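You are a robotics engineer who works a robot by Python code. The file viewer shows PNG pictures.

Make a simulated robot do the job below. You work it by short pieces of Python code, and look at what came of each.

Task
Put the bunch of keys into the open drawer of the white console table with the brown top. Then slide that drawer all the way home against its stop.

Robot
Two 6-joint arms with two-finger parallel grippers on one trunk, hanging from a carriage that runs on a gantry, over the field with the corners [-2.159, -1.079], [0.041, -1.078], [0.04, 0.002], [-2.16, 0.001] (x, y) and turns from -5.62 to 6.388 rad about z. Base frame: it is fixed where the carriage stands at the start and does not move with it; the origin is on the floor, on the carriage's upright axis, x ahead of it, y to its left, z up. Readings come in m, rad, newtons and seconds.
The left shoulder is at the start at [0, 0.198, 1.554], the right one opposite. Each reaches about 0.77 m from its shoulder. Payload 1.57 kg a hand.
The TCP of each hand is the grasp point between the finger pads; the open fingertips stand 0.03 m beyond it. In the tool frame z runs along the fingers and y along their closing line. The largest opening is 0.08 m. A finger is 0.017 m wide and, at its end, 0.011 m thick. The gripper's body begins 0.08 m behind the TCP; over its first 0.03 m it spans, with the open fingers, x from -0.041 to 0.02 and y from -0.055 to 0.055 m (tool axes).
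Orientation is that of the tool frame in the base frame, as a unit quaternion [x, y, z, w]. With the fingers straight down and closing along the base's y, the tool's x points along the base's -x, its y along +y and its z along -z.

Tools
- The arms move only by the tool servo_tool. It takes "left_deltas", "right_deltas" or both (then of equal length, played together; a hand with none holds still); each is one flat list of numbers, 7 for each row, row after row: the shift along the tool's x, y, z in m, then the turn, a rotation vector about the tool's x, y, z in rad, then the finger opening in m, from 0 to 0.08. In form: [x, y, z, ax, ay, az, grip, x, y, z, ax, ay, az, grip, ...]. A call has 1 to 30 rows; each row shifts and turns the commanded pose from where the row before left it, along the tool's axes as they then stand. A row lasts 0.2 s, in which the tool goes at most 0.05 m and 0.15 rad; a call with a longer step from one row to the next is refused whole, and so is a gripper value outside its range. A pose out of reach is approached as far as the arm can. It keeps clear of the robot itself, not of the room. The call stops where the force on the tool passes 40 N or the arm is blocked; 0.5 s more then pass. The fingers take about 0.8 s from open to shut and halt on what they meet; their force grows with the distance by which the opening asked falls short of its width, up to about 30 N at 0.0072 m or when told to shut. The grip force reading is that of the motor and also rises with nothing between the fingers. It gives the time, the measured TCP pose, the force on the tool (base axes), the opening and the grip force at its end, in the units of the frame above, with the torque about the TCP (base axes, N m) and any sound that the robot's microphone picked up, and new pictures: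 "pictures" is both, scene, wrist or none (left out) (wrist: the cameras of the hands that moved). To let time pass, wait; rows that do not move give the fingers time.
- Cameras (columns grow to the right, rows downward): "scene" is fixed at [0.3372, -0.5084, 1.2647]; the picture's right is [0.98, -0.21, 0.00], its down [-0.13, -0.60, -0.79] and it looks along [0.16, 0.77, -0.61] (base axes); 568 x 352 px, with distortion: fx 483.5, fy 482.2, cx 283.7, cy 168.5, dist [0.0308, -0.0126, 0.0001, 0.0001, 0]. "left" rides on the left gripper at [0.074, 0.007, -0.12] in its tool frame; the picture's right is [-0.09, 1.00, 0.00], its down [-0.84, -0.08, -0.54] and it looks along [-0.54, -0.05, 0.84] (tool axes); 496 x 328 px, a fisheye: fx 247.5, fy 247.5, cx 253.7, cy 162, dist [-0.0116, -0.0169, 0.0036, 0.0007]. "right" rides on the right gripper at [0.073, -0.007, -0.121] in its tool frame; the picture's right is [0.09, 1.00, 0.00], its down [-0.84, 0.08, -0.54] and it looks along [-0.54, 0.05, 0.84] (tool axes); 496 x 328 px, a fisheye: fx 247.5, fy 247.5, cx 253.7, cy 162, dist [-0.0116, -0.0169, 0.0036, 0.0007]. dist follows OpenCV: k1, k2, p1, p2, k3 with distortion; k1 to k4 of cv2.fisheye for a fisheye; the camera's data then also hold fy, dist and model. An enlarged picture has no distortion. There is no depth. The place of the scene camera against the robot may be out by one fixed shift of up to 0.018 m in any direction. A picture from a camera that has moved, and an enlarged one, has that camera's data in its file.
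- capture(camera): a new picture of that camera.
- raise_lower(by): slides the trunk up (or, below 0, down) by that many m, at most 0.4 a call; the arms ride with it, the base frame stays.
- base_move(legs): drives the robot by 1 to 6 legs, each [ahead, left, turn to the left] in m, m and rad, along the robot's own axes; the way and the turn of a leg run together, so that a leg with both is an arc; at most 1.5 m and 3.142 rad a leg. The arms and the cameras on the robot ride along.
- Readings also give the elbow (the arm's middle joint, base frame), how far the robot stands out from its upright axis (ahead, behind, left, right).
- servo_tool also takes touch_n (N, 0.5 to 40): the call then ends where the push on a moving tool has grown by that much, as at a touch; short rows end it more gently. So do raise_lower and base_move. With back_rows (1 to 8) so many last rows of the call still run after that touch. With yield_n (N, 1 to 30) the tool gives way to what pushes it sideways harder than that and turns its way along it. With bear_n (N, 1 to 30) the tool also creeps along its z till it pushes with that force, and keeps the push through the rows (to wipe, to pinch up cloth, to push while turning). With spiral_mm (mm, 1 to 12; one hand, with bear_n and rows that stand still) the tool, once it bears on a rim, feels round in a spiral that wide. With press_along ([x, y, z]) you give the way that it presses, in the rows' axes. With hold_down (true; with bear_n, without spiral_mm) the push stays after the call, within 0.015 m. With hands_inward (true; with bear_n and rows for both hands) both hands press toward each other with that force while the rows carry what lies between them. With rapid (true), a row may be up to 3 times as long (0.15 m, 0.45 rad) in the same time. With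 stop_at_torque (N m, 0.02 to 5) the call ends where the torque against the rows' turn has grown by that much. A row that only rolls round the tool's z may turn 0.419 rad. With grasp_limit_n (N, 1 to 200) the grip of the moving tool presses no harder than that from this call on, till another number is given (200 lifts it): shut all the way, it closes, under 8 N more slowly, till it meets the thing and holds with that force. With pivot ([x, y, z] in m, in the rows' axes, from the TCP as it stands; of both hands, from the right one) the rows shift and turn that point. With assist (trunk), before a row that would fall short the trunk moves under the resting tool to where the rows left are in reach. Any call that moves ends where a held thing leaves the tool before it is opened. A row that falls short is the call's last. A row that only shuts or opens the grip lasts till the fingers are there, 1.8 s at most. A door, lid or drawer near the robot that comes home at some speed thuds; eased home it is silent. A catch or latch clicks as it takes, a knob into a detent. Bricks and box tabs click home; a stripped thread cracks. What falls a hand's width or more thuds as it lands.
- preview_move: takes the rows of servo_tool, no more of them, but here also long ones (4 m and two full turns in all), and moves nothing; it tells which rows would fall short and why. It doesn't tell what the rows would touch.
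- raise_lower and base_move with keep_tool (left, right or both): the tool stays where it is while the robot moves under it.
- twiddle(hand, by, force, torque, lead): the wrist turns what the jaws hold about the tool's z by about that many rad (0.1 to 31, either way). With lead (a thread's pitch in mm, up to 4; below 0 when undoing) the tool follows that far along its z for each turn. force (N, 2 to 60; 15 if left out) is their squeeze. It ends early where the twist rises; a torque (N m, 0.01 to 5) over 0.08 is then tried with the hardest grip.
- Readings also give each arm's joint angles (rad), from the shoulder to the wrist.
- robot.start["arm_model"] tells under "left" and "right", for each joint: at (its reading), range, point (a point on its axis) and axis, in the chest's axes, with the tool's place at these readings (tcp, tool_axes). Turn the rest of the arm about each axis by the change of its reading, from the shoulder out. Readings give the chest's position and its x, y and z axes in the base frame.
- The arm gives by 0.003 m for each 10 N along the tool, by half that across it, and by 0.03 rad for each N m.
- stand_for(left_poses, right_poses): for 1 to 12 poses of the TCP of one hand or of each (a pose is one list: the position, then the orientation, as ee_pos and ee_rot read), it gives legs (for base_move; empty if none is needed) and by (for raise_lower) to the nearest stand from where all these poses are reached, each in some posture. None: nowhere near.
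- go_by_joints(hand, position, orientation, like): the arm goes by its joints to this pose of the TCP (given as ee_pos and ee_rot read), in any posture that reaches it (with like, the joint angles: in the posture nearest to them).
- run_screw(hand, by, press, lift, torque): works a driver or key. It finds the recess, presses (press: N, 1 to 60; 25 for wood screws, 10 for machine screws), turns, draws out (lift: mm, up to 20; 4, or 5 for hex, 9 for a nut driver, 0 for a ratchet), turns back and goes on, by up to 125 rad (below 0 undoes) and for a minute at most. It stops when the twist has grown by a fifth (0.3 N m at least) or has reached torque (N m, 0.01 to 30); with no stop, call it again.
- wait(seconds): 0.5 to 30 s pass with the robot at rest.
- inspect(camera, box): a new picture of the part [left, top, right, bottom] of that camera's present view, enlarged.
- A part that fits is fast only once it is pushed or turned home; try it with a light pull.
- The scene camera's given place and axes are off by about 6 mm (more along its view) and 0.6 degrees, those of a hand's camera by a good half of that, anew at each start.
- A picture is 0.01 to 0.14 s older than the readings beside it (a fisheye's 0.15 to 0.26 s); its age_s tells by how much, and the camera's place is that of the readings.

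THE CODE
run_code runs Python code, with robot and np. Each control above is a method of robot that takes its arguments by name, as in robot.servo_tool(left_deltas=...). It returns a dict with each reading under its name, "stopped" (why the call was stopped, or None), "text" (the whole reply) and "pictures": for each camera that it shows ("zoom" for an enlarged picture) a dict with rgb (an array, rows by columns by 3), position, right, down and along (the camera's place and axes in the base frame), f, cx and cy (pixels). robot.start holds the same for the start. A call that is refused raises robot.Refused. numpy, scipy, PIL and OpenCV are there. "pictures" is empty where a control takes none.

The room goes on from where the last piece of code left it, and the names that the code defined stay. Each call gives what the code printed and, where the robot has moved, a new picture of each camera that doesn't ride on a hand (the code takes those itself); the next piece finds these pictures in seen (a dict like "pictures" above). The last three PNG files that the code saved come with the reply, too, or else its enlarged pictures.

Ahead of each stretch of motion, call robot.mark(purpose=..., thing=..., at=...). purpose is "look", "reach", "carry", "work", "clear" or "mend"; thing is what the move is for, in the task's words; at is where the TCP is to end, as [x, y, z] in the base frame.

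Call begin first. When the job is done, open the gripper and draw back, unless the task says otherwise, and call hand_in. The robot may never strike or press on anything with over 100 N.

Request:
begin()

```text
The code runs in /workdir/runs/start0.
time_s: 0.0
left_ee_pos: [0.2342, 0.1444, 0.8628]
left_ee_rot: [0.0, 1.0, 0.0, 0.001]
left_ft_force: [-0.3, 0.5, 0.2]
left_wrist_torque: [0.04, 0.0, 0.01]
left_width: 0.0799
left_grip_force: 0.0
left_joint angles: [-0.227, 0.138, 0.0, 0.773, 0.0, -0.911, 0.227]
left_elbow: [0.0742, 0.1804, 1.2592]
right_ee_pos: [0.2702, -0.0537, 0.8922]
right_ee_rot: [-0.001, 1.0, 0.0, 0.0]
right_ft_force: [0.4, 0.3, 1.0]
right_wrist_torque: [0.02, 0.0, 0.01]
right_width: 0.0798
right_grip_force: 0.1
right_joint angles: [-0.497, 0.342, 0.0, 0.616, 0.0, -0.956, 0.497]
right_elbow: [0.1187, -0.1344, 1.278]
trunk travel left (down, up): [-0.553, 0.083]
robot x, y, heading: [-0.0024, -0.0012, -0.001]
stands out: [0.319, 0.094, 0.275, 0.285]
chest position: [0.0013, -0.0007, 1.5539]
chest axes: [[1.0, 0.0, 0.0], [0.0, 1.0, 0.0], [0.0, 0.0, 1.0]]
at 0 s; pictures: scene
```

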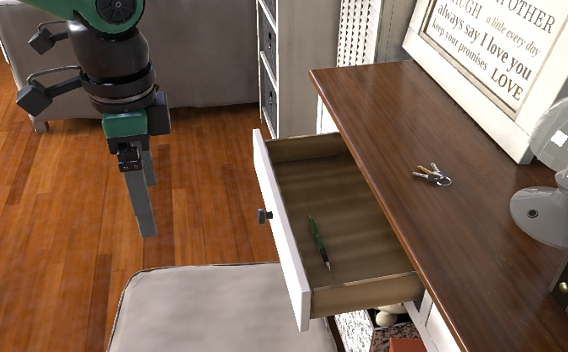

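```python
from PIL import Image
import json
print(robot.start.keys())
print(robot.start.get('text'))
print(robot.start['arm_model'])
def save(p,name,scale=1):
    im=Image.fromarray(p['rgb'].astype(np.uint8))
    if scale!=1: im=im.resize((int(im.width*scale),int(im.height*scale)),Image.LANCZOS)
    im.save(name)
pics={}
for c in ['scene','left','right']:
    r=robot.capture(camera=c)
    p=r['pictures'][c]; pics[c]=p
    print(c,{k:v for k,v in p.items() if k!='rgb'})
    save(p,c+'0.png',2)
```

```text
dict_keys(['stopped', 'text', 'time_s', 'left_ee_pos', 'left_ee_rot', 'left_ft_force', 'left_wrist_torque', 'left_width', 'left_grip_force', 'left_joint angles', 'left_elbow', 'right_ee_pos', 'right_ee_rot', 'right_ft_force', 'right_wrist_torque', 'right_width', 'right_grip_force', 'right_joint angles', 'right_elbow', 'trunk travel left (down, up)', 'robot x, y, heading', 'stands out', 'chest position', 'chest axes', 'pictures', 'arm_model'])
time_s: 0.0
left_ee_pos: [0.2342, 0.1444, 0.8628]
left_ee_rot: [0.0, 1.0, 0.0, 0.001]
left_ft_force: [-0.3, 0.5, 0.2]
left_wrist_torque: [0.04, 0.0, 0.01]
left_width: 0.0799
left_grip_force: 0.0
left_joint angles: [-0.227, 0.138, 0.0, 0.773, 0.0, -0.911, 0.227]
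left_elbow: [0.0742, 0.1804, 1.2592]
right_ee_pos: [0.2702, -0.0537, 0.8922]
right_ee_rot: [-0.001, 1.0, 0.0, 0.0]
right_ft_force: [0.4, 0.3, 1.0]
right_wrist_torque: [0.02, 0.0, 0.01]
right_width: 0.0798
right_grip_force: 0.1
right_joint angles: [-0.497, 0.342, 0.0, 0.616, 0.0, -0.956, 0.497]
right_elbow: [0.1187, -0.1344, 1.278]
trunk travel left (down, up): [-0.553, 0.083]
robot x, y, heading: [-0.0024, -0.0012, -0.001]
stands out: [0.319, 0.094, 0.275, 0.285]
chest position: [0.0013, -0.0007, 1.5539]
chest axes: [[1.0, 0.0, 0.0], [0.0, 1.0, 0.0], [0.0, 0.0, 1.0]]
{'left': {'at': [-0.22707, 0.13806, 0.0, 0.77318, -0.00017, -0.91124, 0.22707], 'range': [[-1.8675, 1.8675], [-1.15192, 2.16421], [0.0, 0.0], [0.03491, 2.56563], [-2.86234, 2.86234], [-0.95993, 2.00713], [-3.00197, 3.00197]], 'point': [[0.0, 0.1996, 0.0952], [0.0, 0.1996, 0.0], [0.0122, 0.1968, -0.09], [0.0729, 0.1827, -0.2954], [0.1108, 0.174, -0.3679], [0.2339, 0.1455, -0.4659], [0.2339, 0.1455, -0.5359]], 'axis': [[0.0, 0.0, 1.0], [-0.2251, -0.9743, 0.0], [0.0, 0.0, 0.0], [-0.2251, -0.9743, 0.0], [-0.77, 0.1779, 0.6128], [-0.2252, -0.9743, -0.0001], [0.0, -0.0001, 1.0]], 'slides': [False, False, False, False, False, False, False], 'tcp': [0.2339, 0.1455, -0.6909], 'tool_axes': [[-1.0, 0.0, 0.0], [0.0, 1.0, 0.0001], [0.0, 0.0001, -1.0]]}, 'right': {'at': [-0.49707, 0.34226, 0.0, 0.61645, -0.00035, -0.95696, 0.49707], 'range': [[-1.8675, 1.8675], [-1.15192, 2.16421], [0.0, 0.0], [0.03491, 2.56563], [-2.86234, 2.86234], [-0.95993, 2.00713], [-3.00197, 3.00197]], 'point': [[0.0, -0.1996, 0.0952], [0.0, -0.1996, 0.0], [0.0268, -0.185, -0.0856], [0.117, -0.1361, -0.2741], [0.1543, -0.1159, -0.3447], [0.2693, -0.0535, -0.4366], [0.2694, -0.0535, -0.5066]], 'axis': [[0.0, 0.0, -1.0], [0.4768, -0.879, 0.0], [0.0,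 0.0, 0.0], [0.4768, -0.879, 0.0], [0.7194, 0.3902, -0.5746], [0.4769, -0.8789, 0.0002], [0.0015, 0.0006, -1.0]], 'slides': [False, False, False, False, False, False, False], 'tcp': [0.2696, -0.0534, -0.6616], 'tool_axes': [[-1.0, -0.0002, -0.0015], [-0.0002, 1.0, 0.0006], [0.0015, 0.0006, -1.0]]}}
scene {'position': array([ 0.3372, -0.5084,  1.2647]), 'right': array([ 0.9781, -0.2081,  0.    ]), 'down': array([-0.127 , -0.5971, -0.7921]), 'along': array([ 0.1648,  0.7747, -0.6104]), 'f': 483.5, 'cx': 283.7, 'cy': 168.5, 'fy': 482.2, 'dist': array([ 0.0308, -0.0126,  0.0001,  0.0001,  0.    ]), 'model': 'radial', 'age_s': 0.084}
left {'position': array([0.1602, 0.1512, 0.9811]), 'right': array([ 9.200e-02,  9.958e-01, -5.000e-04]), 'down': array([ 0.8373, -0.0771,  0.5412]), 'along': array([ 0.5389, -0.0502, -0.8409]), 'f': 247.5, 'cx': 253.7, 'cy': 162.0, 'fy': 247.5, 'dist': array([-0.0116, -0.0169,  0.0036,  0.0007]), 'model': 'fisheye', 'age_s': 0.191}
right {'position': array([ 0.196 , -0.061 ,  1.0127]), 'right': array([-0.0896,  0.9959,  0.    ]), 'down': array([0.8365, 0.0752, 0.5429]), 'along': array([ 0.5407,  0.0487, -0.8398]), 'f': 247.5, 'cx': 253.7, 'cy': 162.0, 'fy': 247.5, 'dist': array([-0.0116, -0.0169,  0.0036,  0.0007]), 'model': 'fisheye', 'age_s': 0.178}
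at 0 s; pictures: scene0.png, left0.png, right0.png
```

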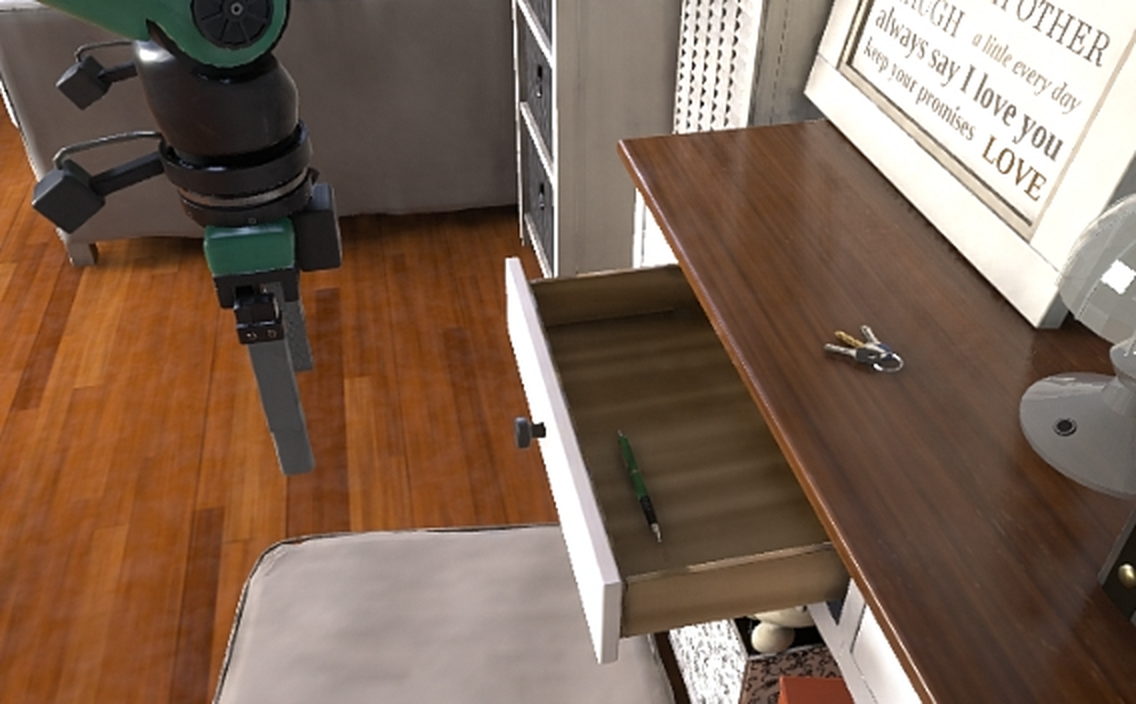

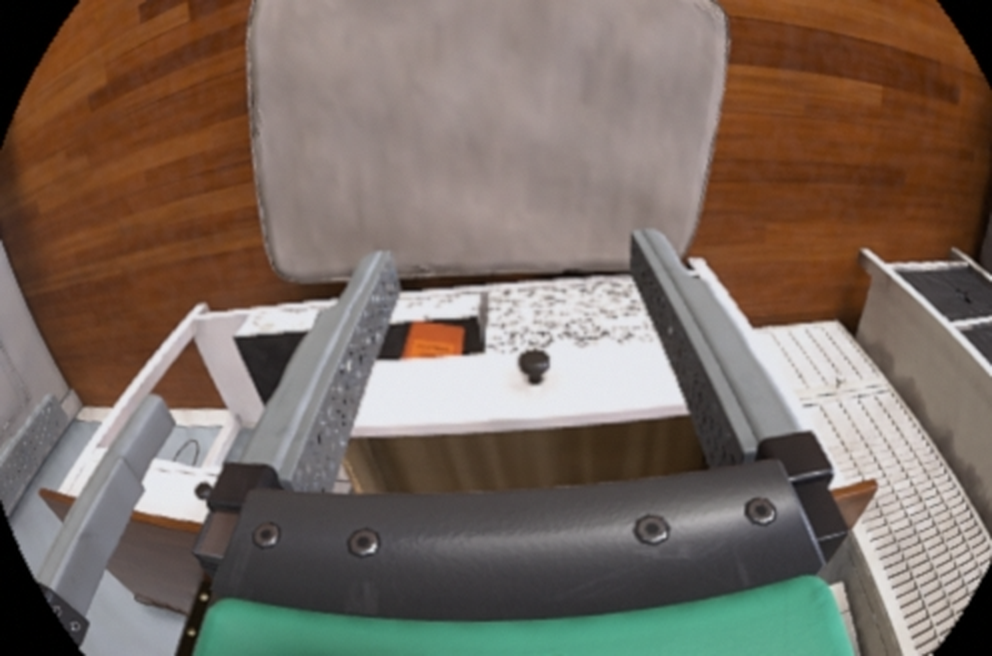

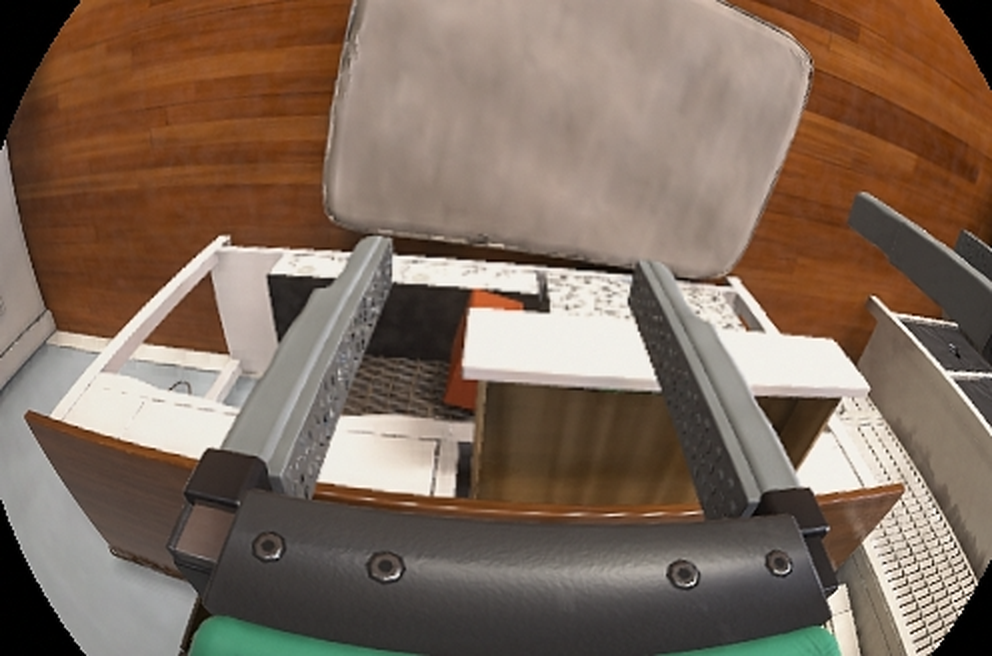

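```python
z={}
def zoom(cam,box,name):
    r=robot.inspect(camera=cam,box=box)
    p=r['pictures']['zoom']
    print(name,p['rgb'].shape,{k:v for k,v in p.items() if k!='rgb'})
    save(p,name+'.png'); z[name]=p
    return p
zoom('scene',[400,145,464,200],'zk')
zoom('scene',[235,110,435,345],'zd')
zoom('left',[160,130,380,260],'zl')
```

```text
zk (351, 568, 3) {'position': array([ 0.3372, -0.5084,  1.2647]), 'right': array([ 0.9781, -0.2081,  0.    ]), 'down': array([-0.127 , -0.5971, -0.7921]), 'along': array([ 0.1648,  0.7747, -0.6104]), 'f': 3085.5, 'cx': -659.3, 'cy': 150.0, 'age_s': 0.084}
zd (351, 568, 3) {'position': array([ 0.3372, -0.5084,  1.2647]), 'right': array([ 0.9781, -0.2081,  0.    ]), 'down': array([-0.127 , -0.5971, -0.7921]), 'along': array([ 0.1648,  0.7747, -0.6104]), 'f': 722.6, 'cx': 207.6, 'cy': 87.5, 'age_s': 0.084}
zl (496, 496, 3) {'position': array([0.1602, 0.1512, 0.9811]), 'right': array([ 9.200e-02,  9.958e-01, -5.000e-04]), 'down': array([ 0.8373, -0.0771,  0.5412]), 'along': array([ 0.5389, -0.0502, -0.8409]), 'f': 483.3, 'cx': 205.0, 'cy': 169.7, 'age_s': 0.191}
at 0 s; pictures: zk.png, zd.png, zl.png
```

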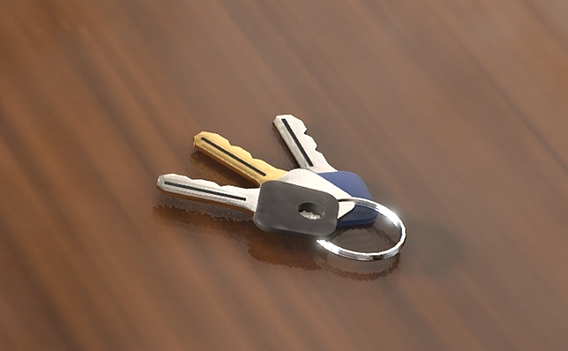

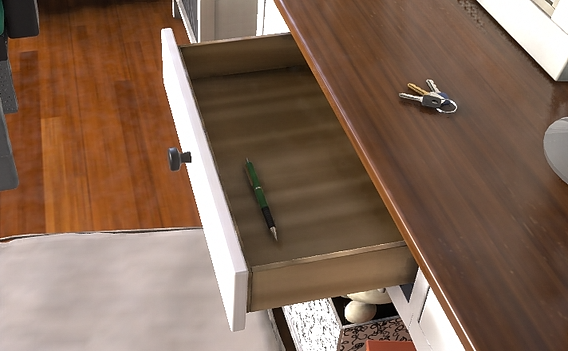

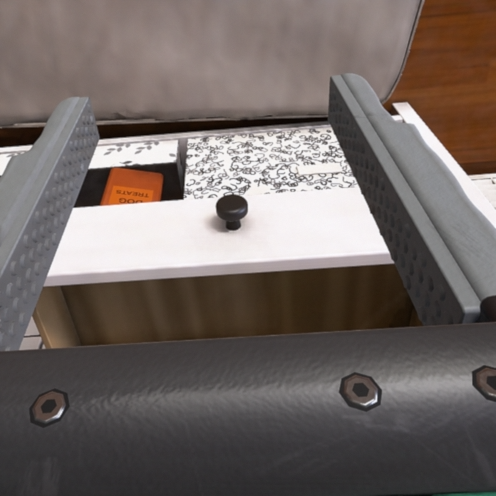

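```python
import cv2
from scipy.spatial.transform import Rotation as R
def ray(p,u,v):
    f=p['f'];fy=p.get('fy',f)
    K=np.array([[f,0,p['cx']],[0,fy,p['cy']],[0,0,1.]])
    pt=np.array([[[u,v]]],float)
    m=p.get('model')
    if m=='fisheye': x,y=cv2.fisheye.undistortPoints(pt,K,np.array(p['dist'],float))[0,0]
    elif m=='radial': x,y=cv2.undistortPoints(pt,K,np.array(p['dist'],float))[0,0]
    else: x,y=(u-p['cx'])/f,(v-p['cy'])/fy
    d=x*np.array(p['right'])+y*np.array(p['down'])+np.array(p['along'])
    return np.array(p['position'],float),d/np.linalg.norm(d)
def proj(p,X):
    X=np.array(X,float)-p['position']
    c=np.array([X@p['right'],X@p['down'],X@p['along']])
    f=p['f'];fy=p.get('fy',f)
    K=np.array([[f,0,p['cx']],[0,fy,p['cy']],[0,0,1.]])
    m=p.get('model')
    if m=='fisheye': return cv2.fisheye.projectPoints(c.reshape(1,1,3),np.zeros(3),np.zeros(3),K,np.array(p['dist'],float))[0][0,0]
    if m=='radial': return cv2.projectPoints(c.reshape(1,1,3),np.zeros(3),np.zeros(3),K,np.array(p['dist'],float))[0][0,0]
    return np.array([f*c[0]/c[2]+p['cx'],fy*c[1]/c[2]+p['cy']])
def tri(rays):
    A=np.zeros((3,3));b=np.zeros(3)
    for o,d in rays:
        M=np.eye(3)-np.outer(d,d);A+=M;b+=M@o
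    X=np.linalg.solve(A,b)
    return X,[round(float(np.linalg.norm(np.cross(X-o,d))),4) for o,d in rays]
def onz(p,u,v,zz):
    o,d=ray(p,u,v); return o+d*(zz-o[2])/d[2]
np.set_printoptions(precision=4,suppress=True)
zoom('right',[220,140,300,220],'zr1')
zoom('right',[380,155,470,275],'zr2')
zoom('scene',[285,265,345,340],'zs1')
```

```text
zr1 (496, 496, 3) {'position': array([ 0.196 , -0.061 ,  1.0127]), 'right': array([-0.0896,  0.9959,  0.    ]), 'down': array([0.8365, 0.0752, 0.5429]), 'along': array([ 0.5407,  0.0487, -0.8398]), 'f': 1489.3, 'cx': 207.9, 'cy': 134.9, 'age_s': 0.178}
zr2 (496, 496, 3) {'position': array([ 0.196 , -0.061 ,  1.0127]), 'right': array([-0.0896,  0.9959,  0.    ]), 'down': array([0.8365, 0.0752, 0.5429]), 'along': array([ 0.5407,  0.0487, -0.8398]), 'f': 581.5, 'cx': -327.4, 'cy': 44.5, 'age_s': 0.178}
zs1 (351, 568, 3) {'position': array([ 0.3372, -0.5084,  1.2647]), 'right': array([ 0.9781, -0.2081,  0.    ]), 'down': array([-0.127 , -0.5971, -0.7921]), 'along': array([ 0.1648,  0.7747, -0.6104]), 'f': 2270.9, 'cx': 137.2, 'cy': -453.6, 'age_s': 0.084}
at 0 s; pictures: zr1.png, zr2.png, zs1.png
```

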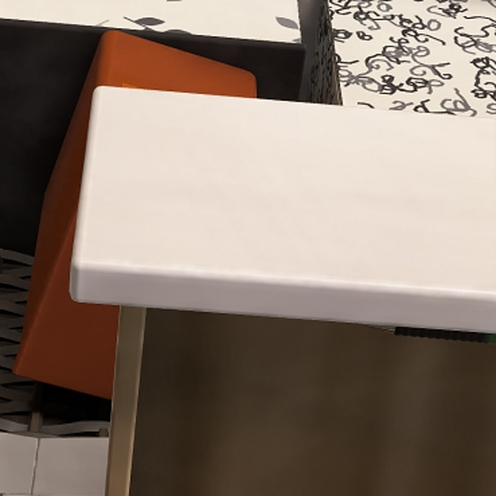

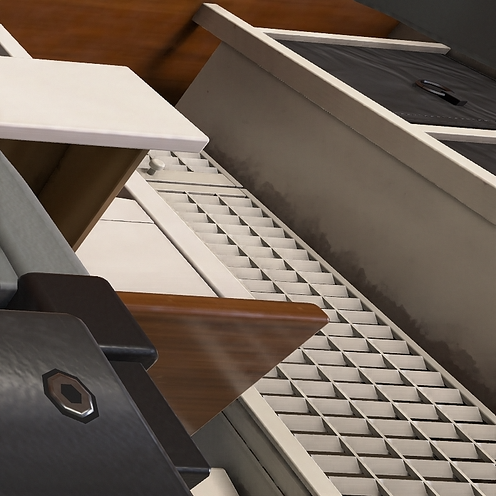

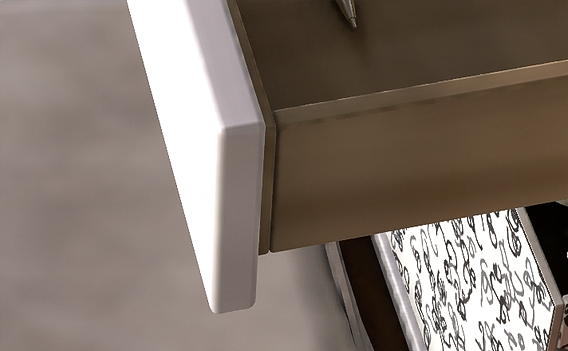

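```python
zoom('scene',[240,55,350,160],'zs2')
zoom('scene',[245,195,290,235],'zs3')
zoom('left',[390,210,460,280],'zl2')
```

```text
zs2 (351, 568, 3) {'position': array([ 0.3372, -0.5084,  1.2647]), 'right': array([ 0.9781, -0.2081,  0.    ]), 'down': array([-0.127 , -0.5971, -0.7921]), 'along': array([ 0.1648,  0.7747, -0.6104]), 'f': 1614.3, 'cx': 246.2, 'cy': 379.2, 'age_s': 0.084}
zs3 (351, 568, 3) {'position': array([ 0.3372, -0.5084,  1.2647]), 'right': array([ 0.9781, -0.2081,  0.    ]), 'down': array([-0.127 , -0.5971, -0.7921]), 'along': array([ 0.1648,  0.7747, -0.6104]), 'f': 4228.2, 'cx': 425.7, 'cy': -232.2, 'age_s': 0.084}
zl2 (496, 496, 3) {'position': array([0.1602, 0.1512, 0.9811]), 'right': array([ 0.092 ,  0.9958, -0.0005]), 'down': array([ 0.8373, -0.0771,  0.5412]), 'along': array([ 0.5389, -0.0502, -0.8409]), 'f': 735.0, 'cx': -461.9, 'cy': -107.3, 'age_s': 0.191}
at 0 s; pictures: zs2.png, zs3.png, zl2.png
```

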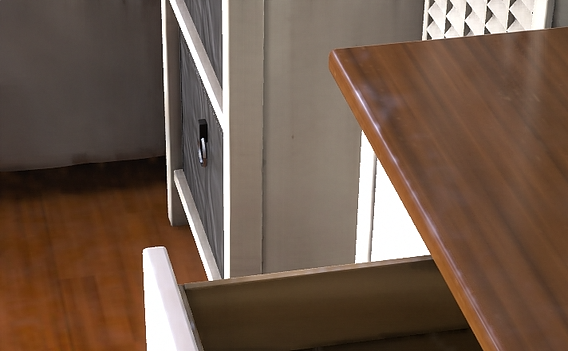

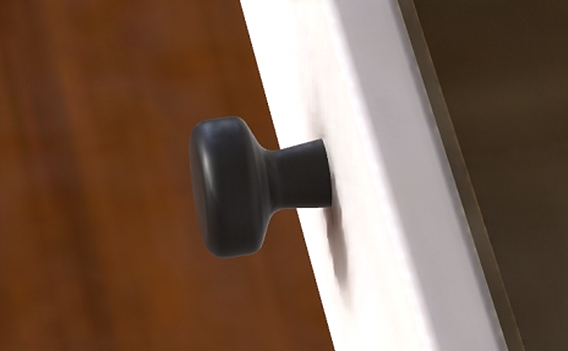

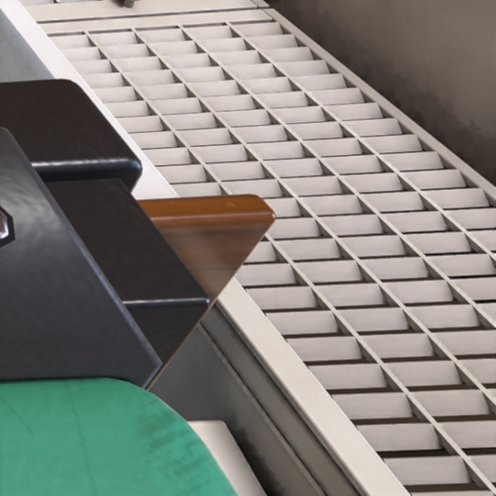

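```python
print('table corner',tri([ray(z['zs2'],332,50),ray(z['zr2'],329,319),ray(z['zl2'],275,216)]))
print('table corner hands',tri([ray(z['zr2'],329,319),ray(z['zl2'],275,216)]))
print('front top -y outer',tri([ray(z['zs1'],219,128),ray(z['zr1'],72,264)]))
print('front top -y inner',tri([ray(z['zs1'],264,124),ray(z['zr1'],70,301)]))
print('front bot -y outer',tri([ray(z['zs1'],213,314),ray(z['zr1'],95,86)]))
print('front top +y outer',tri([ray(z['zs2'],143,249),ray(z['zr2'],209,140)]))
print('front top +y inner',tri([ray(z['zs2'],165,247),ray(z['zr2'],201,151)]))
print('knob head',tri([ray(z['zs3'],228,187),ray(z['zl'],232,208)]))
print('knob base',tri([ray(z['zs3'],322,173),ray(z['zl'],234,225)]))
```

```text
table corner (array([0.639 , 0.5877, 0.7006]), [0.0076, 0.0041, 0.0074])
table corner hands (array([0.6504, 0.5988, 0.69  ]), [0.0042, 0.0042])
front top -y outer (array([ 0.4541, -0.0744,  0.6871]), [0.0026, 0.0026])
front top -y inner (array([ 0.4687, -0.0745,  0.6853]), [0.0025, 0.0025])
front bot -y outer (array([ 0.4545, -0.0746,  0.5894]), [0.0018, 0.0018])
front top +y outer (array([0.4543, 0.3645, 0.6905]), [0.0031, 0.0031])
front top +y inner (array([0.4699, 0.3723, 0.685 ]), [0.0031, 0.0031])
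knob head (array([0.4315, 0.1527, 0.6327]), [0.0042, 0.0042])
knob base (array([0.4523, 0.1534, 0.6319]), [0.0044, 0.0044])
at 0 s; pictures: none, as the robot has not moved
```

```python
zoom('scene',[110,150,180,245],'zf')
p=z['zf']
for nm,c in [('R',np.array([0.2702,-0.0537,0.8622])),('L',np.array([0.2342,0.1444,0.8328]))]:
    for dy in [-0.051,-0.04,0.04,0.051]:
        print(nm,dy,[proj(p,c+[dx,dy,0]) for dx in (-0.0085,0.0085)])
for zz in [0.69,0.70,0.71,0.72,0.73]:
    print(zz,'keys',onz(z['zk'],310,200,zz+0.005),'edge',onz(z['zs2'],332,50,zz),onz(z['zs2'],500,350,zz),onz(pics['scene'],467,351,zz))
zoom('right',[0,190,120,300],'zr3')
zoom('right',[150,190,370,280],'zr4')
```

```text
zf (351, 568, 3) {'position': array([ 0.3372, -0.5084,  1.2647]), 'right': array([ 0.9781, -0.2081,  0.    ]), 'down': array([-0.127 , -0.5971, -0.7921]), 'along': array([ 0.1648,  0.7747, -0.6104]), 'f': 1783.8, 'cx': 794.0, 'cy': 68.3, 'age_s': 0.084}
R -0.051 [array([278.2681, 353.7115]), array([334.9478, 345.2369])]
R -0.04 [array([278.8301, 328.1965]), array([334.6403, 319.9797])]
R 0.04 [array([282.4497, 163.8528]), array([332.6583, 157.2017])]
R 0.051 [array([282.8913, 143.8044]), array([332.4164, 137.333 ])]
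L -0.051 [array([206.5813,  60.6122]), array([250.4108,  55.2505])]
L -0.04 [array([207.8626,  44.4306]), array([251.1704,  39.1948])]
L 0.04 [array([216.3409, -62.6443]), array([256.1982, -67.0843])]
L 0.051 [array([217.4027, -76.0541]), array([256.8281, -80.3991])]
0.69 keys [0.7668 0.1312 0.695 ] edge [0.6479 0.6252 0.69  ] [0.6466 0.2174 0.69  ] [ 0.6442 -0.2095  0.69  ]
0.7 keys [0.7593 0.1199 0.705 ] edge [0.6425 0.6055 0.7   ] [0.6412 0.2048 0.7   ] [ 0.6389 -0.2147  0.7   ]
0.71 keys [0.7518 0.1087 0.715 ] edge [0.6371 0.5858 0.71  ] [0.6358 0.1921 0.71  ] [ 0.6335 -0.2199  0.71  ]
0.72 keys [0.7442 0.0975 0.725 ] edge [0.6317 0.566  0.72  ] [0.6304 0.1795 0.72  ] [ 0.6282 -0.2251  0.72  ]
0.73 keys [0.7367 0.0862 0.735 ] edge [0.6263 0.5463 0.73  ] [0.625  0.1669 0.73  ] [ 0.6229 -0.2303  0.73  ]
zr3 (496, 496, 3) {'position': array([ 0.196 , -0.061 ,  1.0127]), 'right': array([-0.0896,  0.9959,  0.    ]), 'down': array([0.8365, 0.0752, 0.5429]), 'along': array([ 0.5407,  0.0487, -0.8398]), 'f': 245.9, 'cx': 527.1, 'cy': -31.5, 'age_s': 0.178}
zr4 (496, 496, 3) {'position': array([ 0.196 , -0.061 ,  1.0127]), 'right': array([-0.0896,  0.9959,  0.    ]), 'down': array([0.8365, 0.0752, 0.5429]), 'along': array([ 0.5407,  0.0487, -0.8398]), 'f': 470.9, 'cx': 231.1, 'cy': 86.8, 'age_s': 0.178}
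at 0 s; pictures: zf.png, zr3.png, zr4.png
```

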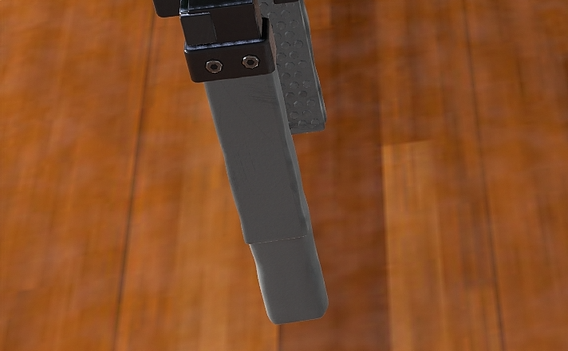

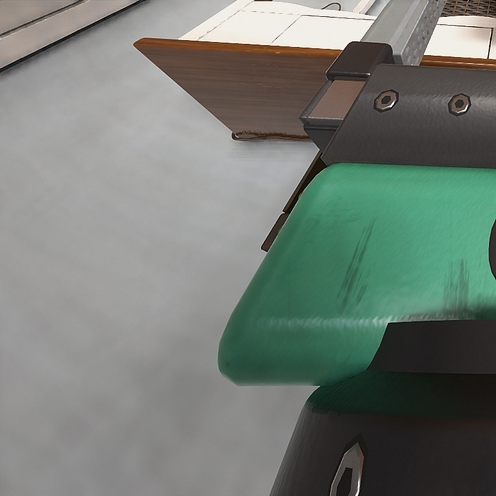

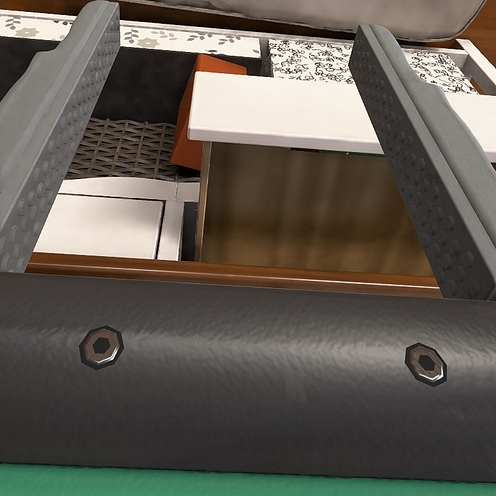

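```python
from scipy.optimize import least_squares
def adj(p,d):
    q=dict(p); Rm=R.from_rotvec(d[3:6]).as_matrix()
    q['position']=np.array(p['position'])+d[:3]
    for k in ('right','down','along'): q[k]=Rm@np.array(p[k])
    return q
def rres(p,u,v,X):
    o,d=ray(p,u,v); w=(X-o)/np.linalg.norm(X-o); return np.cross(d,w)
def lres(p,u,v,X,dirn):
    o,d=ray(p,u,v); n=np.cross(X-o,dirn); n/=np.linalg.norm(n); return np.array([d@n])
def model(x):
    S,L,Rr=x[0:6],x[6:12],x[12:18]
    yaw,xt,yt,zt,xf,y0,y1,z0,z1,th,xk,yt0=x[18:30]
    Rz=R.from_rotvec([0,0,yaw]).as_matrix()
    P=lambda a,b,c: Rz@np.array([a-0.6,b-0.15,c])+[0.6,0.15,0]
    ey=Rz[:,1]
    s=0.002;r=[]
    A=lambda n,d: adj(z[n],d)
    r+=[rres(A('zs2',S),333,50,P(xt,yt,zt))/s,rres(A('zr2',Rr),329,319,P(xt,yt,zt))/s,rres(A('zl2',L),275,216,P(xt,yt,zt))/s]
    r+=[rres(A('zr3',Rr),133,43,P(xt,yt0,zt))/s]
    r+=[lres(A('zs2',S),500,350,P(xt,0,zt),ey)/s,lres(adj(pics['scene'],S),467,351,P(xt,0,zt),ey)/s,lres(A('zr4',Rr),250,276,P(xt,0,zt),ey)/s,lres(A('zr4',Rr),50,266,P(xt,0,zt),ey)/s]
    r+=[rres(A('zs1',S),219,128,P(xf,y0,z1))/s,rres(A('zr1',Rr),72,264,P(xf,y0,z1))/s]
    r+=[rres(A('zs1',S),264,124,P(xf+th,y0,z1))/s,rres(A('zr1',Rr),70,301,P(xf+th,y0,z1))/s]
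    r+=[rres(A('zs1',S),213,315,P(xf,y0,z0))/s,rres(A('zr1',Rr),94,85,P(xf,y0,z0))/s]
    r+=[rres(A('zs2',S),142,248,P(xf,y1,z1))/s,rres(A('zr2',Rr),210,140,P(xf,y1,z1))/s]
    r+=[rres(A('zs2',S),165,246,P(xf+th,y1,z1))/s,rres(A('zr2',Rr),201,152,P(xf+th,y1,z1))/s]
    r+=[rres(A('zr2',Rr),128,66,P(xf,y1,z0))/s]
    K=P(xk,(y0+y1)/2,(z0+z1)/2)
    r+=[rres(A('zs3',S),228,187,K)/s/1.5,rres(A('zl',L),232,208,K)/s/1.5]
    r+=[lres(A('zl',L),60,275,P(xf,0,z1),ey)/s,lres(A('zl',L),380,253,P(xf,0,z1),ey)/s,lres(A('zl',L),90,206,P(xf,0,z0),ey)/s,lres(A('zl',L),350,188,P(xf,0,z0),ey)/s]
    r+=[rres(A('zf',S),299,321,np.array([0.2702,-0.0537-0.050,0.8622]))/s/1.5,rres(A('zf',S),326,130,np.array([0.2702+0.0085,-0.0537+0.04,0.8622]))/s/1.5]
    r+=[S[:3]/0.009,S[3:]/0.008,L[:3]/0.003,L[3:]/0.005,Rr[:3]/0.003,Rr[3:]/0.005]
    return np.concatenate(r)
x0=np.r_[np.zeros(18),0,0.635,0.58,0.71,0.454,-0.074,0.37,0.59,0.687,0.016,0.43,-0.7]
sol=least_squares(model,x0); xs=sol.x
cov=np.linalg.inv(sol.jac.T@sol.jac)
print(xs[:6],xs[6:12],xs[12:18]); print(dict(zip('yaw,xt,yt,zt,xf,y0,y1,z0,z1,th,xk,yt0'.split(','),zip(xs[18:].round(4),np.sqrt(np.diag(cov))[18:].round(4)))),sol.cost)
Sd=xs[:6]; zt=xs[21]
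def topdown(p,c,zz,half,n=700,name='td.png',step=0.01):
    # picture up = +x, picture left = +y
    g=np.linspace(half,-half,n)
    X,Y=np.meshgrid(c[0]+g,c[1]+g,indexing='ij')
    Pw=np.stack([X,Y,np.full_like(X,zz)],-1)-p['position']
    C=np.stack([Pw@p['right'],Pw@p['down'],Pw@p['along']],-1).reshape(-1,1,3)
    f=p['f'];K=np.array([[f,0,p['cx']],[0,p.get('fy',f),p['cy']],[0,0,1.]])
    if p.get('model')=='fisheye': uv=cv2.fisheye.projectPoints(C,np.zeros(3),np.zeros(3),K,np.array(p['dist']))[0]
    elif p.get('model')=='radial': uv=cv2.projectPoints(C,np.zeros(3),np.zeros(3),K,np.array(p['dist']))[0]
    else: uv=C[...,:2]/C[...,2:]*f+[p['cx'],p['cy']]
    uv=uv.reshape(n,n,2).astype(np.float32)
    im=cv2.remap(p['rgb'].astype(np.uint8),uv[...,0],uv[...,1],cv2.INTER_CUBIC)
    ov=im.copy()
    for ax in (0,1):
        for v in np.arange(np.ceil((c[ax]-half)/step),(c[ax]+half)/step)*step:
            k=int(round((c[ax]+half-v)/(2*half)*(n-1)))
            if ax==0: cv2.line(ov,(0,k),(n,k),(0,255,255),1); cv2.putText(im,'x%.2f'%v,(2,k-2),0,0.4,(255,255,0),1);cv2.putText(ov,'x%.2f'%v,(2,k-2),0,0.4,(255,255,0),1)
            else: cv2.line(ov,(k,0),(k,n),(0,255,255),1); cv2.putText(im,'%.2f'%v,(k+2,12),0,0.4,(255,255,0),1);cv2.putText(ov,'%.2f'%v,(k+2,12),0,0.4,(255,255,0),1)
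    im=cv2.addWeighted(im,0.75,ov,0.25,0)
    Image.fromarray(im).save(name); return im
kc=onz(adj(z['zk'],Sd),290,195,zt+0.005); print(kc)
topdown(adj(z['zk'],Sd),kc,zt+0.005,0.06,name='td.png')
topdown(adj(pics['scene'],Sd),[0.7,0.1],zt,0.4,name='td2.png',step=0.05)
print('ottoman',tri([ray(adj(pics['scene'],Sd),135,272),ray(pics['right'],404,24),ray(pics['left'],361,4)]))
print('ottoman2',tri([ray(pics['right'],166,111),ray(pics['left'],139,138)]))
```

```text
[ 0.0012 -0.0052 -0.005  -0.0027  0.0011 -0.0009] [ 0.0015 -0.0001  0.0015  0.0006 -0.0026 -0.0002] [-0.0009  0.0005 -0.0015 -0.0023  0.0009  0.0016]
{'yaw': (np.float64(-0.0029), np.float64(0.0042)), 'xt': (np.float64(0.6407), np.float64(0.0057)), 'yt': (np.float64(0.5898), np.float64(0.0087)), 'zt': (np.float64(0.6948), np.float64(0.0046)), 'xf': (np.float64(0.4587), np.float64(0.003)), 'y0': (np.float64(-0.0764), np.float64(0.0023)), 'y1': (np.float64(0.3775), np.float64(0.0053)), 'z0': (np.float64(0.5764), np.float64(0.0046)), 'z1': (np.float64(0.6748), np.float64(0.0036)), 'th': (np.float64(0.0139), np.float64(0.0009)), 'xk': (np.float64(0.4363), np.float64(0.0031)), 'yt0': (np.float64(-0.7785), np.float64(0.0111))} 4.33578135469494
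[0.7543 0.1138 0.6998]
ottoman (array([0.0889, 0.5419, 0.0908]), [0.0081, 0.0129, 0.0049])
ottoman2 (array([ 0.5719, -0.3952,  0.0789]), [0.0049, 0.0049])
at 0 s; pictures: td.png, td2.png
```

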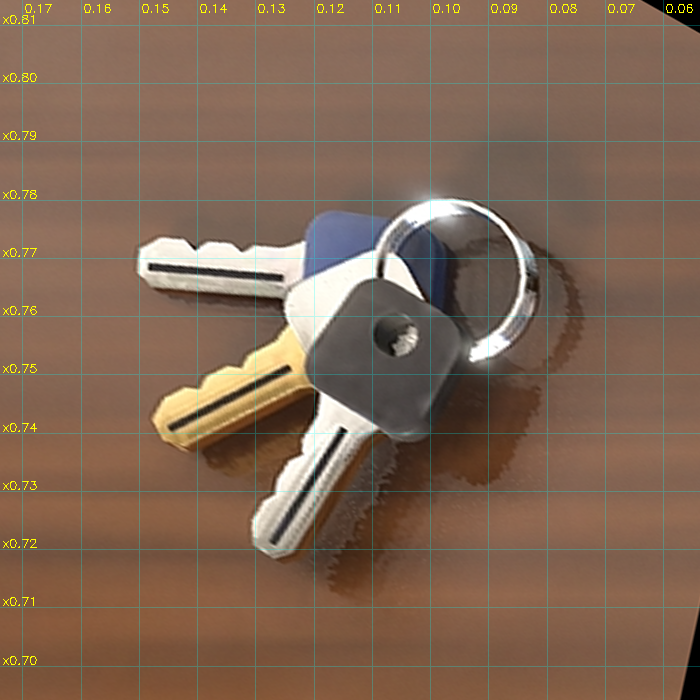

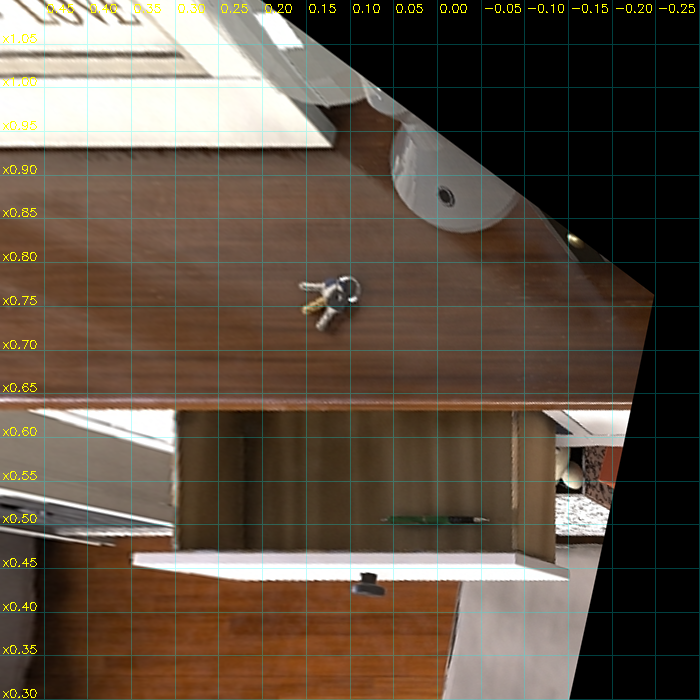

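```python
AM=robot.start['arm_model']
def fk(q,hand='left',allpts=False):
    m=AM[hand]; Rm=np.eye(3); t=np.zeros(3); pts=[]
    for i in range(7):
        p=np.array(m['point'][i]); pts.append(Rm@p+t)
        a=np.array(m['axis'][i])
        if np.linalg.norm(a)<0.5: continue
        Ri=R.from_rotvec(a/np.linalg.norm(a)*(q[i]-m['at'][i])).as_matrix()
        t=t+Rm@(p-Ri@p); Rm=Rm@Ri
    P=Rm@np.array(m['tcp'])+t; T=Rm@np.array(m['tool_axes']).T
    return (P,T,np.array(pts)) if allpts else (P,T)
def fkw(q,st,hand='left'):
    P,T,pts=fk(q,hand,True); Rz=R.from_rotvec([0,0,st[3]]).as_matrix(); o=np.array(st[:3])
    return Rz@P+o,Rz@T,pts@Rz.T+o
idx=[0,1,3,4,5,6]
rng=np.array(AM['left']['range'])
def ik(P,T,st,q0,bound=False):
    def f(x):
        q=np.zeros(7);q[idx]=x
        p,t,_=fkw(q,st); return np.r_[p-P,0.3*R.from_matrix(t@T.T).as_rotvec()]
    kw=dict(bounds=(rng[idx,0],rng[idx,1])) if bound else {}
    s=least_squares(f,np.array(q0,float)[idx],**kw)
    q=np.zeros(7);q[idx]=s.x
    return q,np.linalg.norm(s.fun),np.minimum(q-rng[:,0],rng[:,1]-q)[idx].min()
def ori(close_deg,lean_deg):
    c=np.radians(close_deg);a=np.radians(lean_deg)
    y=np.array([np.cos(c),np.sin(c),0]); h=np.array([np.sin(c),-np.cos(c),0])
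    zz=h*np.sin(a)+np.array([0,0,-np.cos(a)]); x=np.cross(y,zz)
    return np.c_[x,y,zz]
flip=np.diag([-1,-1,1.])
K0=np.array([0.757,0.108,0.696])
for cl,le in [(20,0),(20,20),(25,22),(30,25)]:
    for fl in (np.eye(3),flip):
        T=ori(cl,le)@fl; P=K0-0.03*T[:,2]
        r=robot.stand_for(left_poses=[list(P)+list(R.from_matrix(T).as_quat())])
        print(cl,le,'x',T[:,0],r['text'])
        for th,zs in [(55,1.03),(60,1.06),(70,1.06)]:
            print('   ',th,zs,ik(P,T,[0.038,0,zs,-np.radians(th)],[1.2,1.0,0,0.8,2.7,1.6,0]))
```

```text
20 0 x [-0.342   0.9397  0.    ] legs: None
by: None
    55 1.03 (array([0.9481, 1.3176, 0.    , 0.2514, 3.1416, 1.5388, 1.9316]), np.float64(0.015250917412775953), np.float64(-0.2792219673388736))
    60 1.06 (array([1.0621, 1.2618, 0.    , 0.2514, 3.1416, 1.4897, 1.9049]), np.float64(0.011955789429211714), np.float64(-0.27922314561119643))
    70 1.06 (array([1.2962, 1.2588, 0.    , 0.2514, 3.1416, 1.5073, 1.8453]), np.float64(0.0014576343663550452), np.float64(-0.27922460242886205))
20 0 x [ 0.342  -0.9397  0.    ] legs: None
by: None
    55 1.03 (array([ 0.9481,  1.3176,  0.    ,  0.2514,  3.1416,  1.5388, -1.21  ]), np.float64(0.015227938051971918), np.float64(-0.2792222033083389))
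    60 1.06 (array([ 1.0621,  1.2618,  0.    ,  0.2514,  3.1416,  1.4897, -1.2367]), np.float64(0.011932734814595865), np.float64(-0.2792233763113954))
    70 1.06 (array([ 1.2962,  1.2588,  0.    ,  0.2514,  3.1416,  1.5073, -1.2963]), np.float64(0.0014340854726613127), np.float64(-0.27922462717962526))
20 20 x [-0.3214  0.883  -0.342 ] legs: None
by: None
    55 1.03 (array([1.1024, 1.3741, 0.    , 0.0477, 3.4909, 1.3604, 1.7142]), np.float64(8.210044421088567e-10), np.float64(-0.628589953718317))
    60 1.06 (array([1.2199, 1.3276, 0.    , 0.0234, 3.4981, 1.3042, 1.6603]), np.float64(3.2780662421148516e-10), np.float64(-0.6357832237655208))
    70 1.06 (array([ 1.4596,  1.4038,  0.    , -0.1592,  3.511 ,  1.227 ,  1.5592]), np.float64(2.0941544180540697e-09), np.float64(-0.6486114635559739))
20 20 x [ 0.3214 -0.883   0.342 ] legs: None
by: None
    55 1.03 (array([ 1.1024,  1.1952,  0.    ,  0.4564,  3.4829,  1.5767, -1.3494]), np.float64(2.166395941601248e-12), np.float64(-0.6205664690142068))
    60 1.06 (array([ 1.2199,  1.1275,  0.    ,  0.4806,  3.4851,  1.5459, -1.3924]), np.float64(3.43272945715421e-08), np.float64(-0.6227639350487144))
    70 1.06 (array([ 1.4596,  1.0445,  0.    ,  0.6628,  3.4899,  1.6612, -1.4199]), np.float64(2.670749508631411e-11), np.float64(-0.6275238614131502))
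25 22 x [-0.3918  0.8403 -0.3746] legs: None
by: None
    55 1.03 (array([ 1.114 ,  1.4597,  0.    , -0.1695,  3.537 ,  1.2058,  1.7259]), np.float64(8.579305452506006e-14), np.float64(-0.6746178161261156))
    60 1.06 (array([ 1.2323,  1.4034,  0.    , -0.1733,  3.5481,  1.1619,  1.6712]), np.float64(3.436201899404456e-08), np.float64(-0.685791884179376))
    70 1.06 (array([ 1.4733,  1.4497,  0.    , -0.288 ,  3.5621,  1.1242,  1.5787]), np.float64(2.0492370095354356e-10), np.float64(-0.6997970465522099))
25 22 x [ 0.3918 -0.8403  0.3746] legs: None
by: None
    55 1.03 (array([ 1.114 ,  1.0915,  0.    ,  0.673 ,  3.5107,  1.647 , -1.2383]), np.float64(4.278173819777044e-12), np.float64(-0.6483846215271933))
    60 1.06 (array([ 1.2323,  1.0318,  0.    ,  0.6769,  3.5131,  1.606 , -1.2871]), np.float64(1.5858343295298918e-12), np.float64(-0.6507866687973878))
    70 1.06 (array([ 1.4733,  0.9787,  0.    ,  0.7914,  3.5214,  1.6871, -1.3257]), np.float64(1.205738023821259e-10), np.float64(-0.659028571838479))
30 25 x [-0.4532  0.7849 -0.4226] legs: None
by: None
    55 1.03 (array([ 1.1312,  1.5171,  0.    , -0.335 ,  3.6102,  1.072 ,  1.7184]), np.float64(2.6342703860865374e-14), np.float64(-0.7479063364368619))
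    60 1.06 (array([ 1.2505,  1.4551,  0.    , -0.3282,  3.6265,  1.0364,  1.6594]), np.float64(1.0697303946115537e-08), np.float64(-0.7641340088890276))
    70 1.06 (array([ 1.4933,  1.4869,  0.    , -0.4097,  3.6421,  1.0213,  1.5692]), np.float64(1.0016282891043916e-10), np.float64(-0.7797874393994069))
30 25 x [ 0.4532 -0.7849  0.4226] legs: None
by: None
    55 1.03 (array([ 1.1312,  1.0054,  0.    ,  0.8384,  3.5518,  1.6749, -1.1404]), np.float64(1.1738937537955953e-08), np.float64(-0.6894503921402078))
    60 1.06 (array([ 1.2504,  0.9493,  0.    ,  0.8316,  3.5551,  1.6296, -1.1942]), np.float64(7.702506939410795e-09), np.float64(-0.69272101089319))
    70 1.06 (array([ 1.4933,  0.9106,  0.    ,  0.9131,  3.5668,  1.6959, -1.2376]), np.float64(7.622649982041558e-12), np.float64(-0.7044142340562347))
at 0 s; pictures: scene
```

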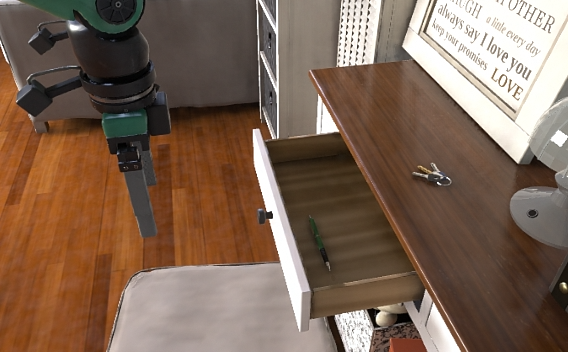

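```python
def pose7(P,T): return [float(v) for v in list(P)+list(R.from_matrix(T).as_quat())]
for cl,le in [(90,15),(90,25),(90,35),(90,45),(90,60),(60,25),(60,35),(60,45),(45,30),(45,45),(30,35),(30,45),(30,55)]:
    for fl in (np.eye(3),flip):
        T=ori(cl,le)@fl; P=K0-0.03*T[:,2]
        r=robot.stand_for(left_poses=[pose7(P,T)])
        print(cl,le,r['text'].replace('\n',' | '))
st0=[0.0013,-0.0007,1.5539,0]
P0=np.array(robot.start['left_ee_pos']);T0=R.from_quat(robot.start['left_ee_rot']).as_matrix()
for q in ([1.25,0.95,0,0.83,-2.73,1.63,-1.19],[0.3,0.95,0,0.83,-2.73,1.63,-1.19],[1.25,0.95,0,0.83,-2.73,1.63,1.95]):
    P,T,_=fkw(q,st0); print(P)
    print(robot.stand_for(left_poses=[pose7(P,T)])['text'])
    print(robot.preview_move(left_deltas=[float(v) for v in np.r_[T0.T@(P-P0),R.from_matrix(T0.T@T).as_rotvec(),0.08]])['text'])
```

```text
90 15 legs: None | by: None
90 15 legs: None | by: None
90 25 legs: None | by: None
90 25 legs: None | by: None
90 35 legs: None | by: None
90 35 legs: [[0.0404, -0.2251, 0.0], [0.0, 0.0, -1.047]] | by: -0.5
90 45 legs: [[0.0404, -0.0001, 0.0], [0.0, 0.0, -1.047]] | by: -0.4
90 45 legs: [[0.0404, -0.1501, 0.0], [0.0, 0.0, -1.047]] | by: -0.5
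90 60 legs: [[0.0, 0.0, -1.047]] | by: -0.5
90 60 legs: [[0.0404, -0.0751, 0.0], [0.0, 0.0, -1.047]] | by: -0.5
60 25 legs: None | by: None
60 25 legs: [[0.0404, -0.0751, 0.0], [0.0, 0.0, -1.047]] | by: -0.5
60 35 legs: None | by: None
60 35 legs: [[0.0404, -0.0001, 0.0], [0.0, 0.0, -1.047]] | by: -0.5
60 45 legs: None | by: None
60 45 legs: [[0.0404, -0.0001, 0.0], [0.0, 0.0, -1.047]] | by: -0.5
45 30 legs: None | by: None
45 30 legs: [[0.0404, -0.0001, 0.0], [0.0, 0.0, -1.047]] | by: -0.5
45 45 legs: None | by: None
45 45 legs: [[0.0404, -0.0001, 0.0], [0.0, 0.0, -1.047]] | by: -0.5
30 35 legs: None | by: None
30 35 legs: [[0.0404, -0.0001, 0.0], [0.0, 0.0, -1.047]] | by: -0.5
30 45 legs: None | by: None
30 45 legs: [[0.0404, -0.0001, 0.0], [0.0, 0.0, -1.047]] | by: -0.5
30 55 legs: None | by: None
30 55 legs: None | by: None
[0.2544 0.6759 1.2169]
legs: [[0.0404, -0.0001, 0.0]]
by: -0.1
left hand would fall short: row 1 (row 1: joint 5 at its end (1 is at the shoulder); short by 0.627 m and 3.072 rad; another posture of the arm reaches the last pose; with assist the robot looks for a place from which the rows are in reach)
[0.5365 0.2705 1.2169]
legs: [[0.0404, -0.0001, 0.0], [0.0, 0.0, -0.262]]
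by: 0.0
left hand would fall short: row 1 (row 1: joint 5 at its end (1 is at the shoulder); short by 0.471 m and 2.164 rad; another posture of the arm reaches the last pose; with assist the robot looks for a place from which the rows are in reach)
[0.2544 0.6759 1.2169]
legs: None
by: None
left hand would fall short: row 1 (row 1: joint 5 at its end (1 is at the shoulder); short by 0.626 m and 0.419 rad; another posture of the arm reaches the last pose; with assist the robot looks for a place from which the rows are in reach)
at 0 s; pictures: scene
```

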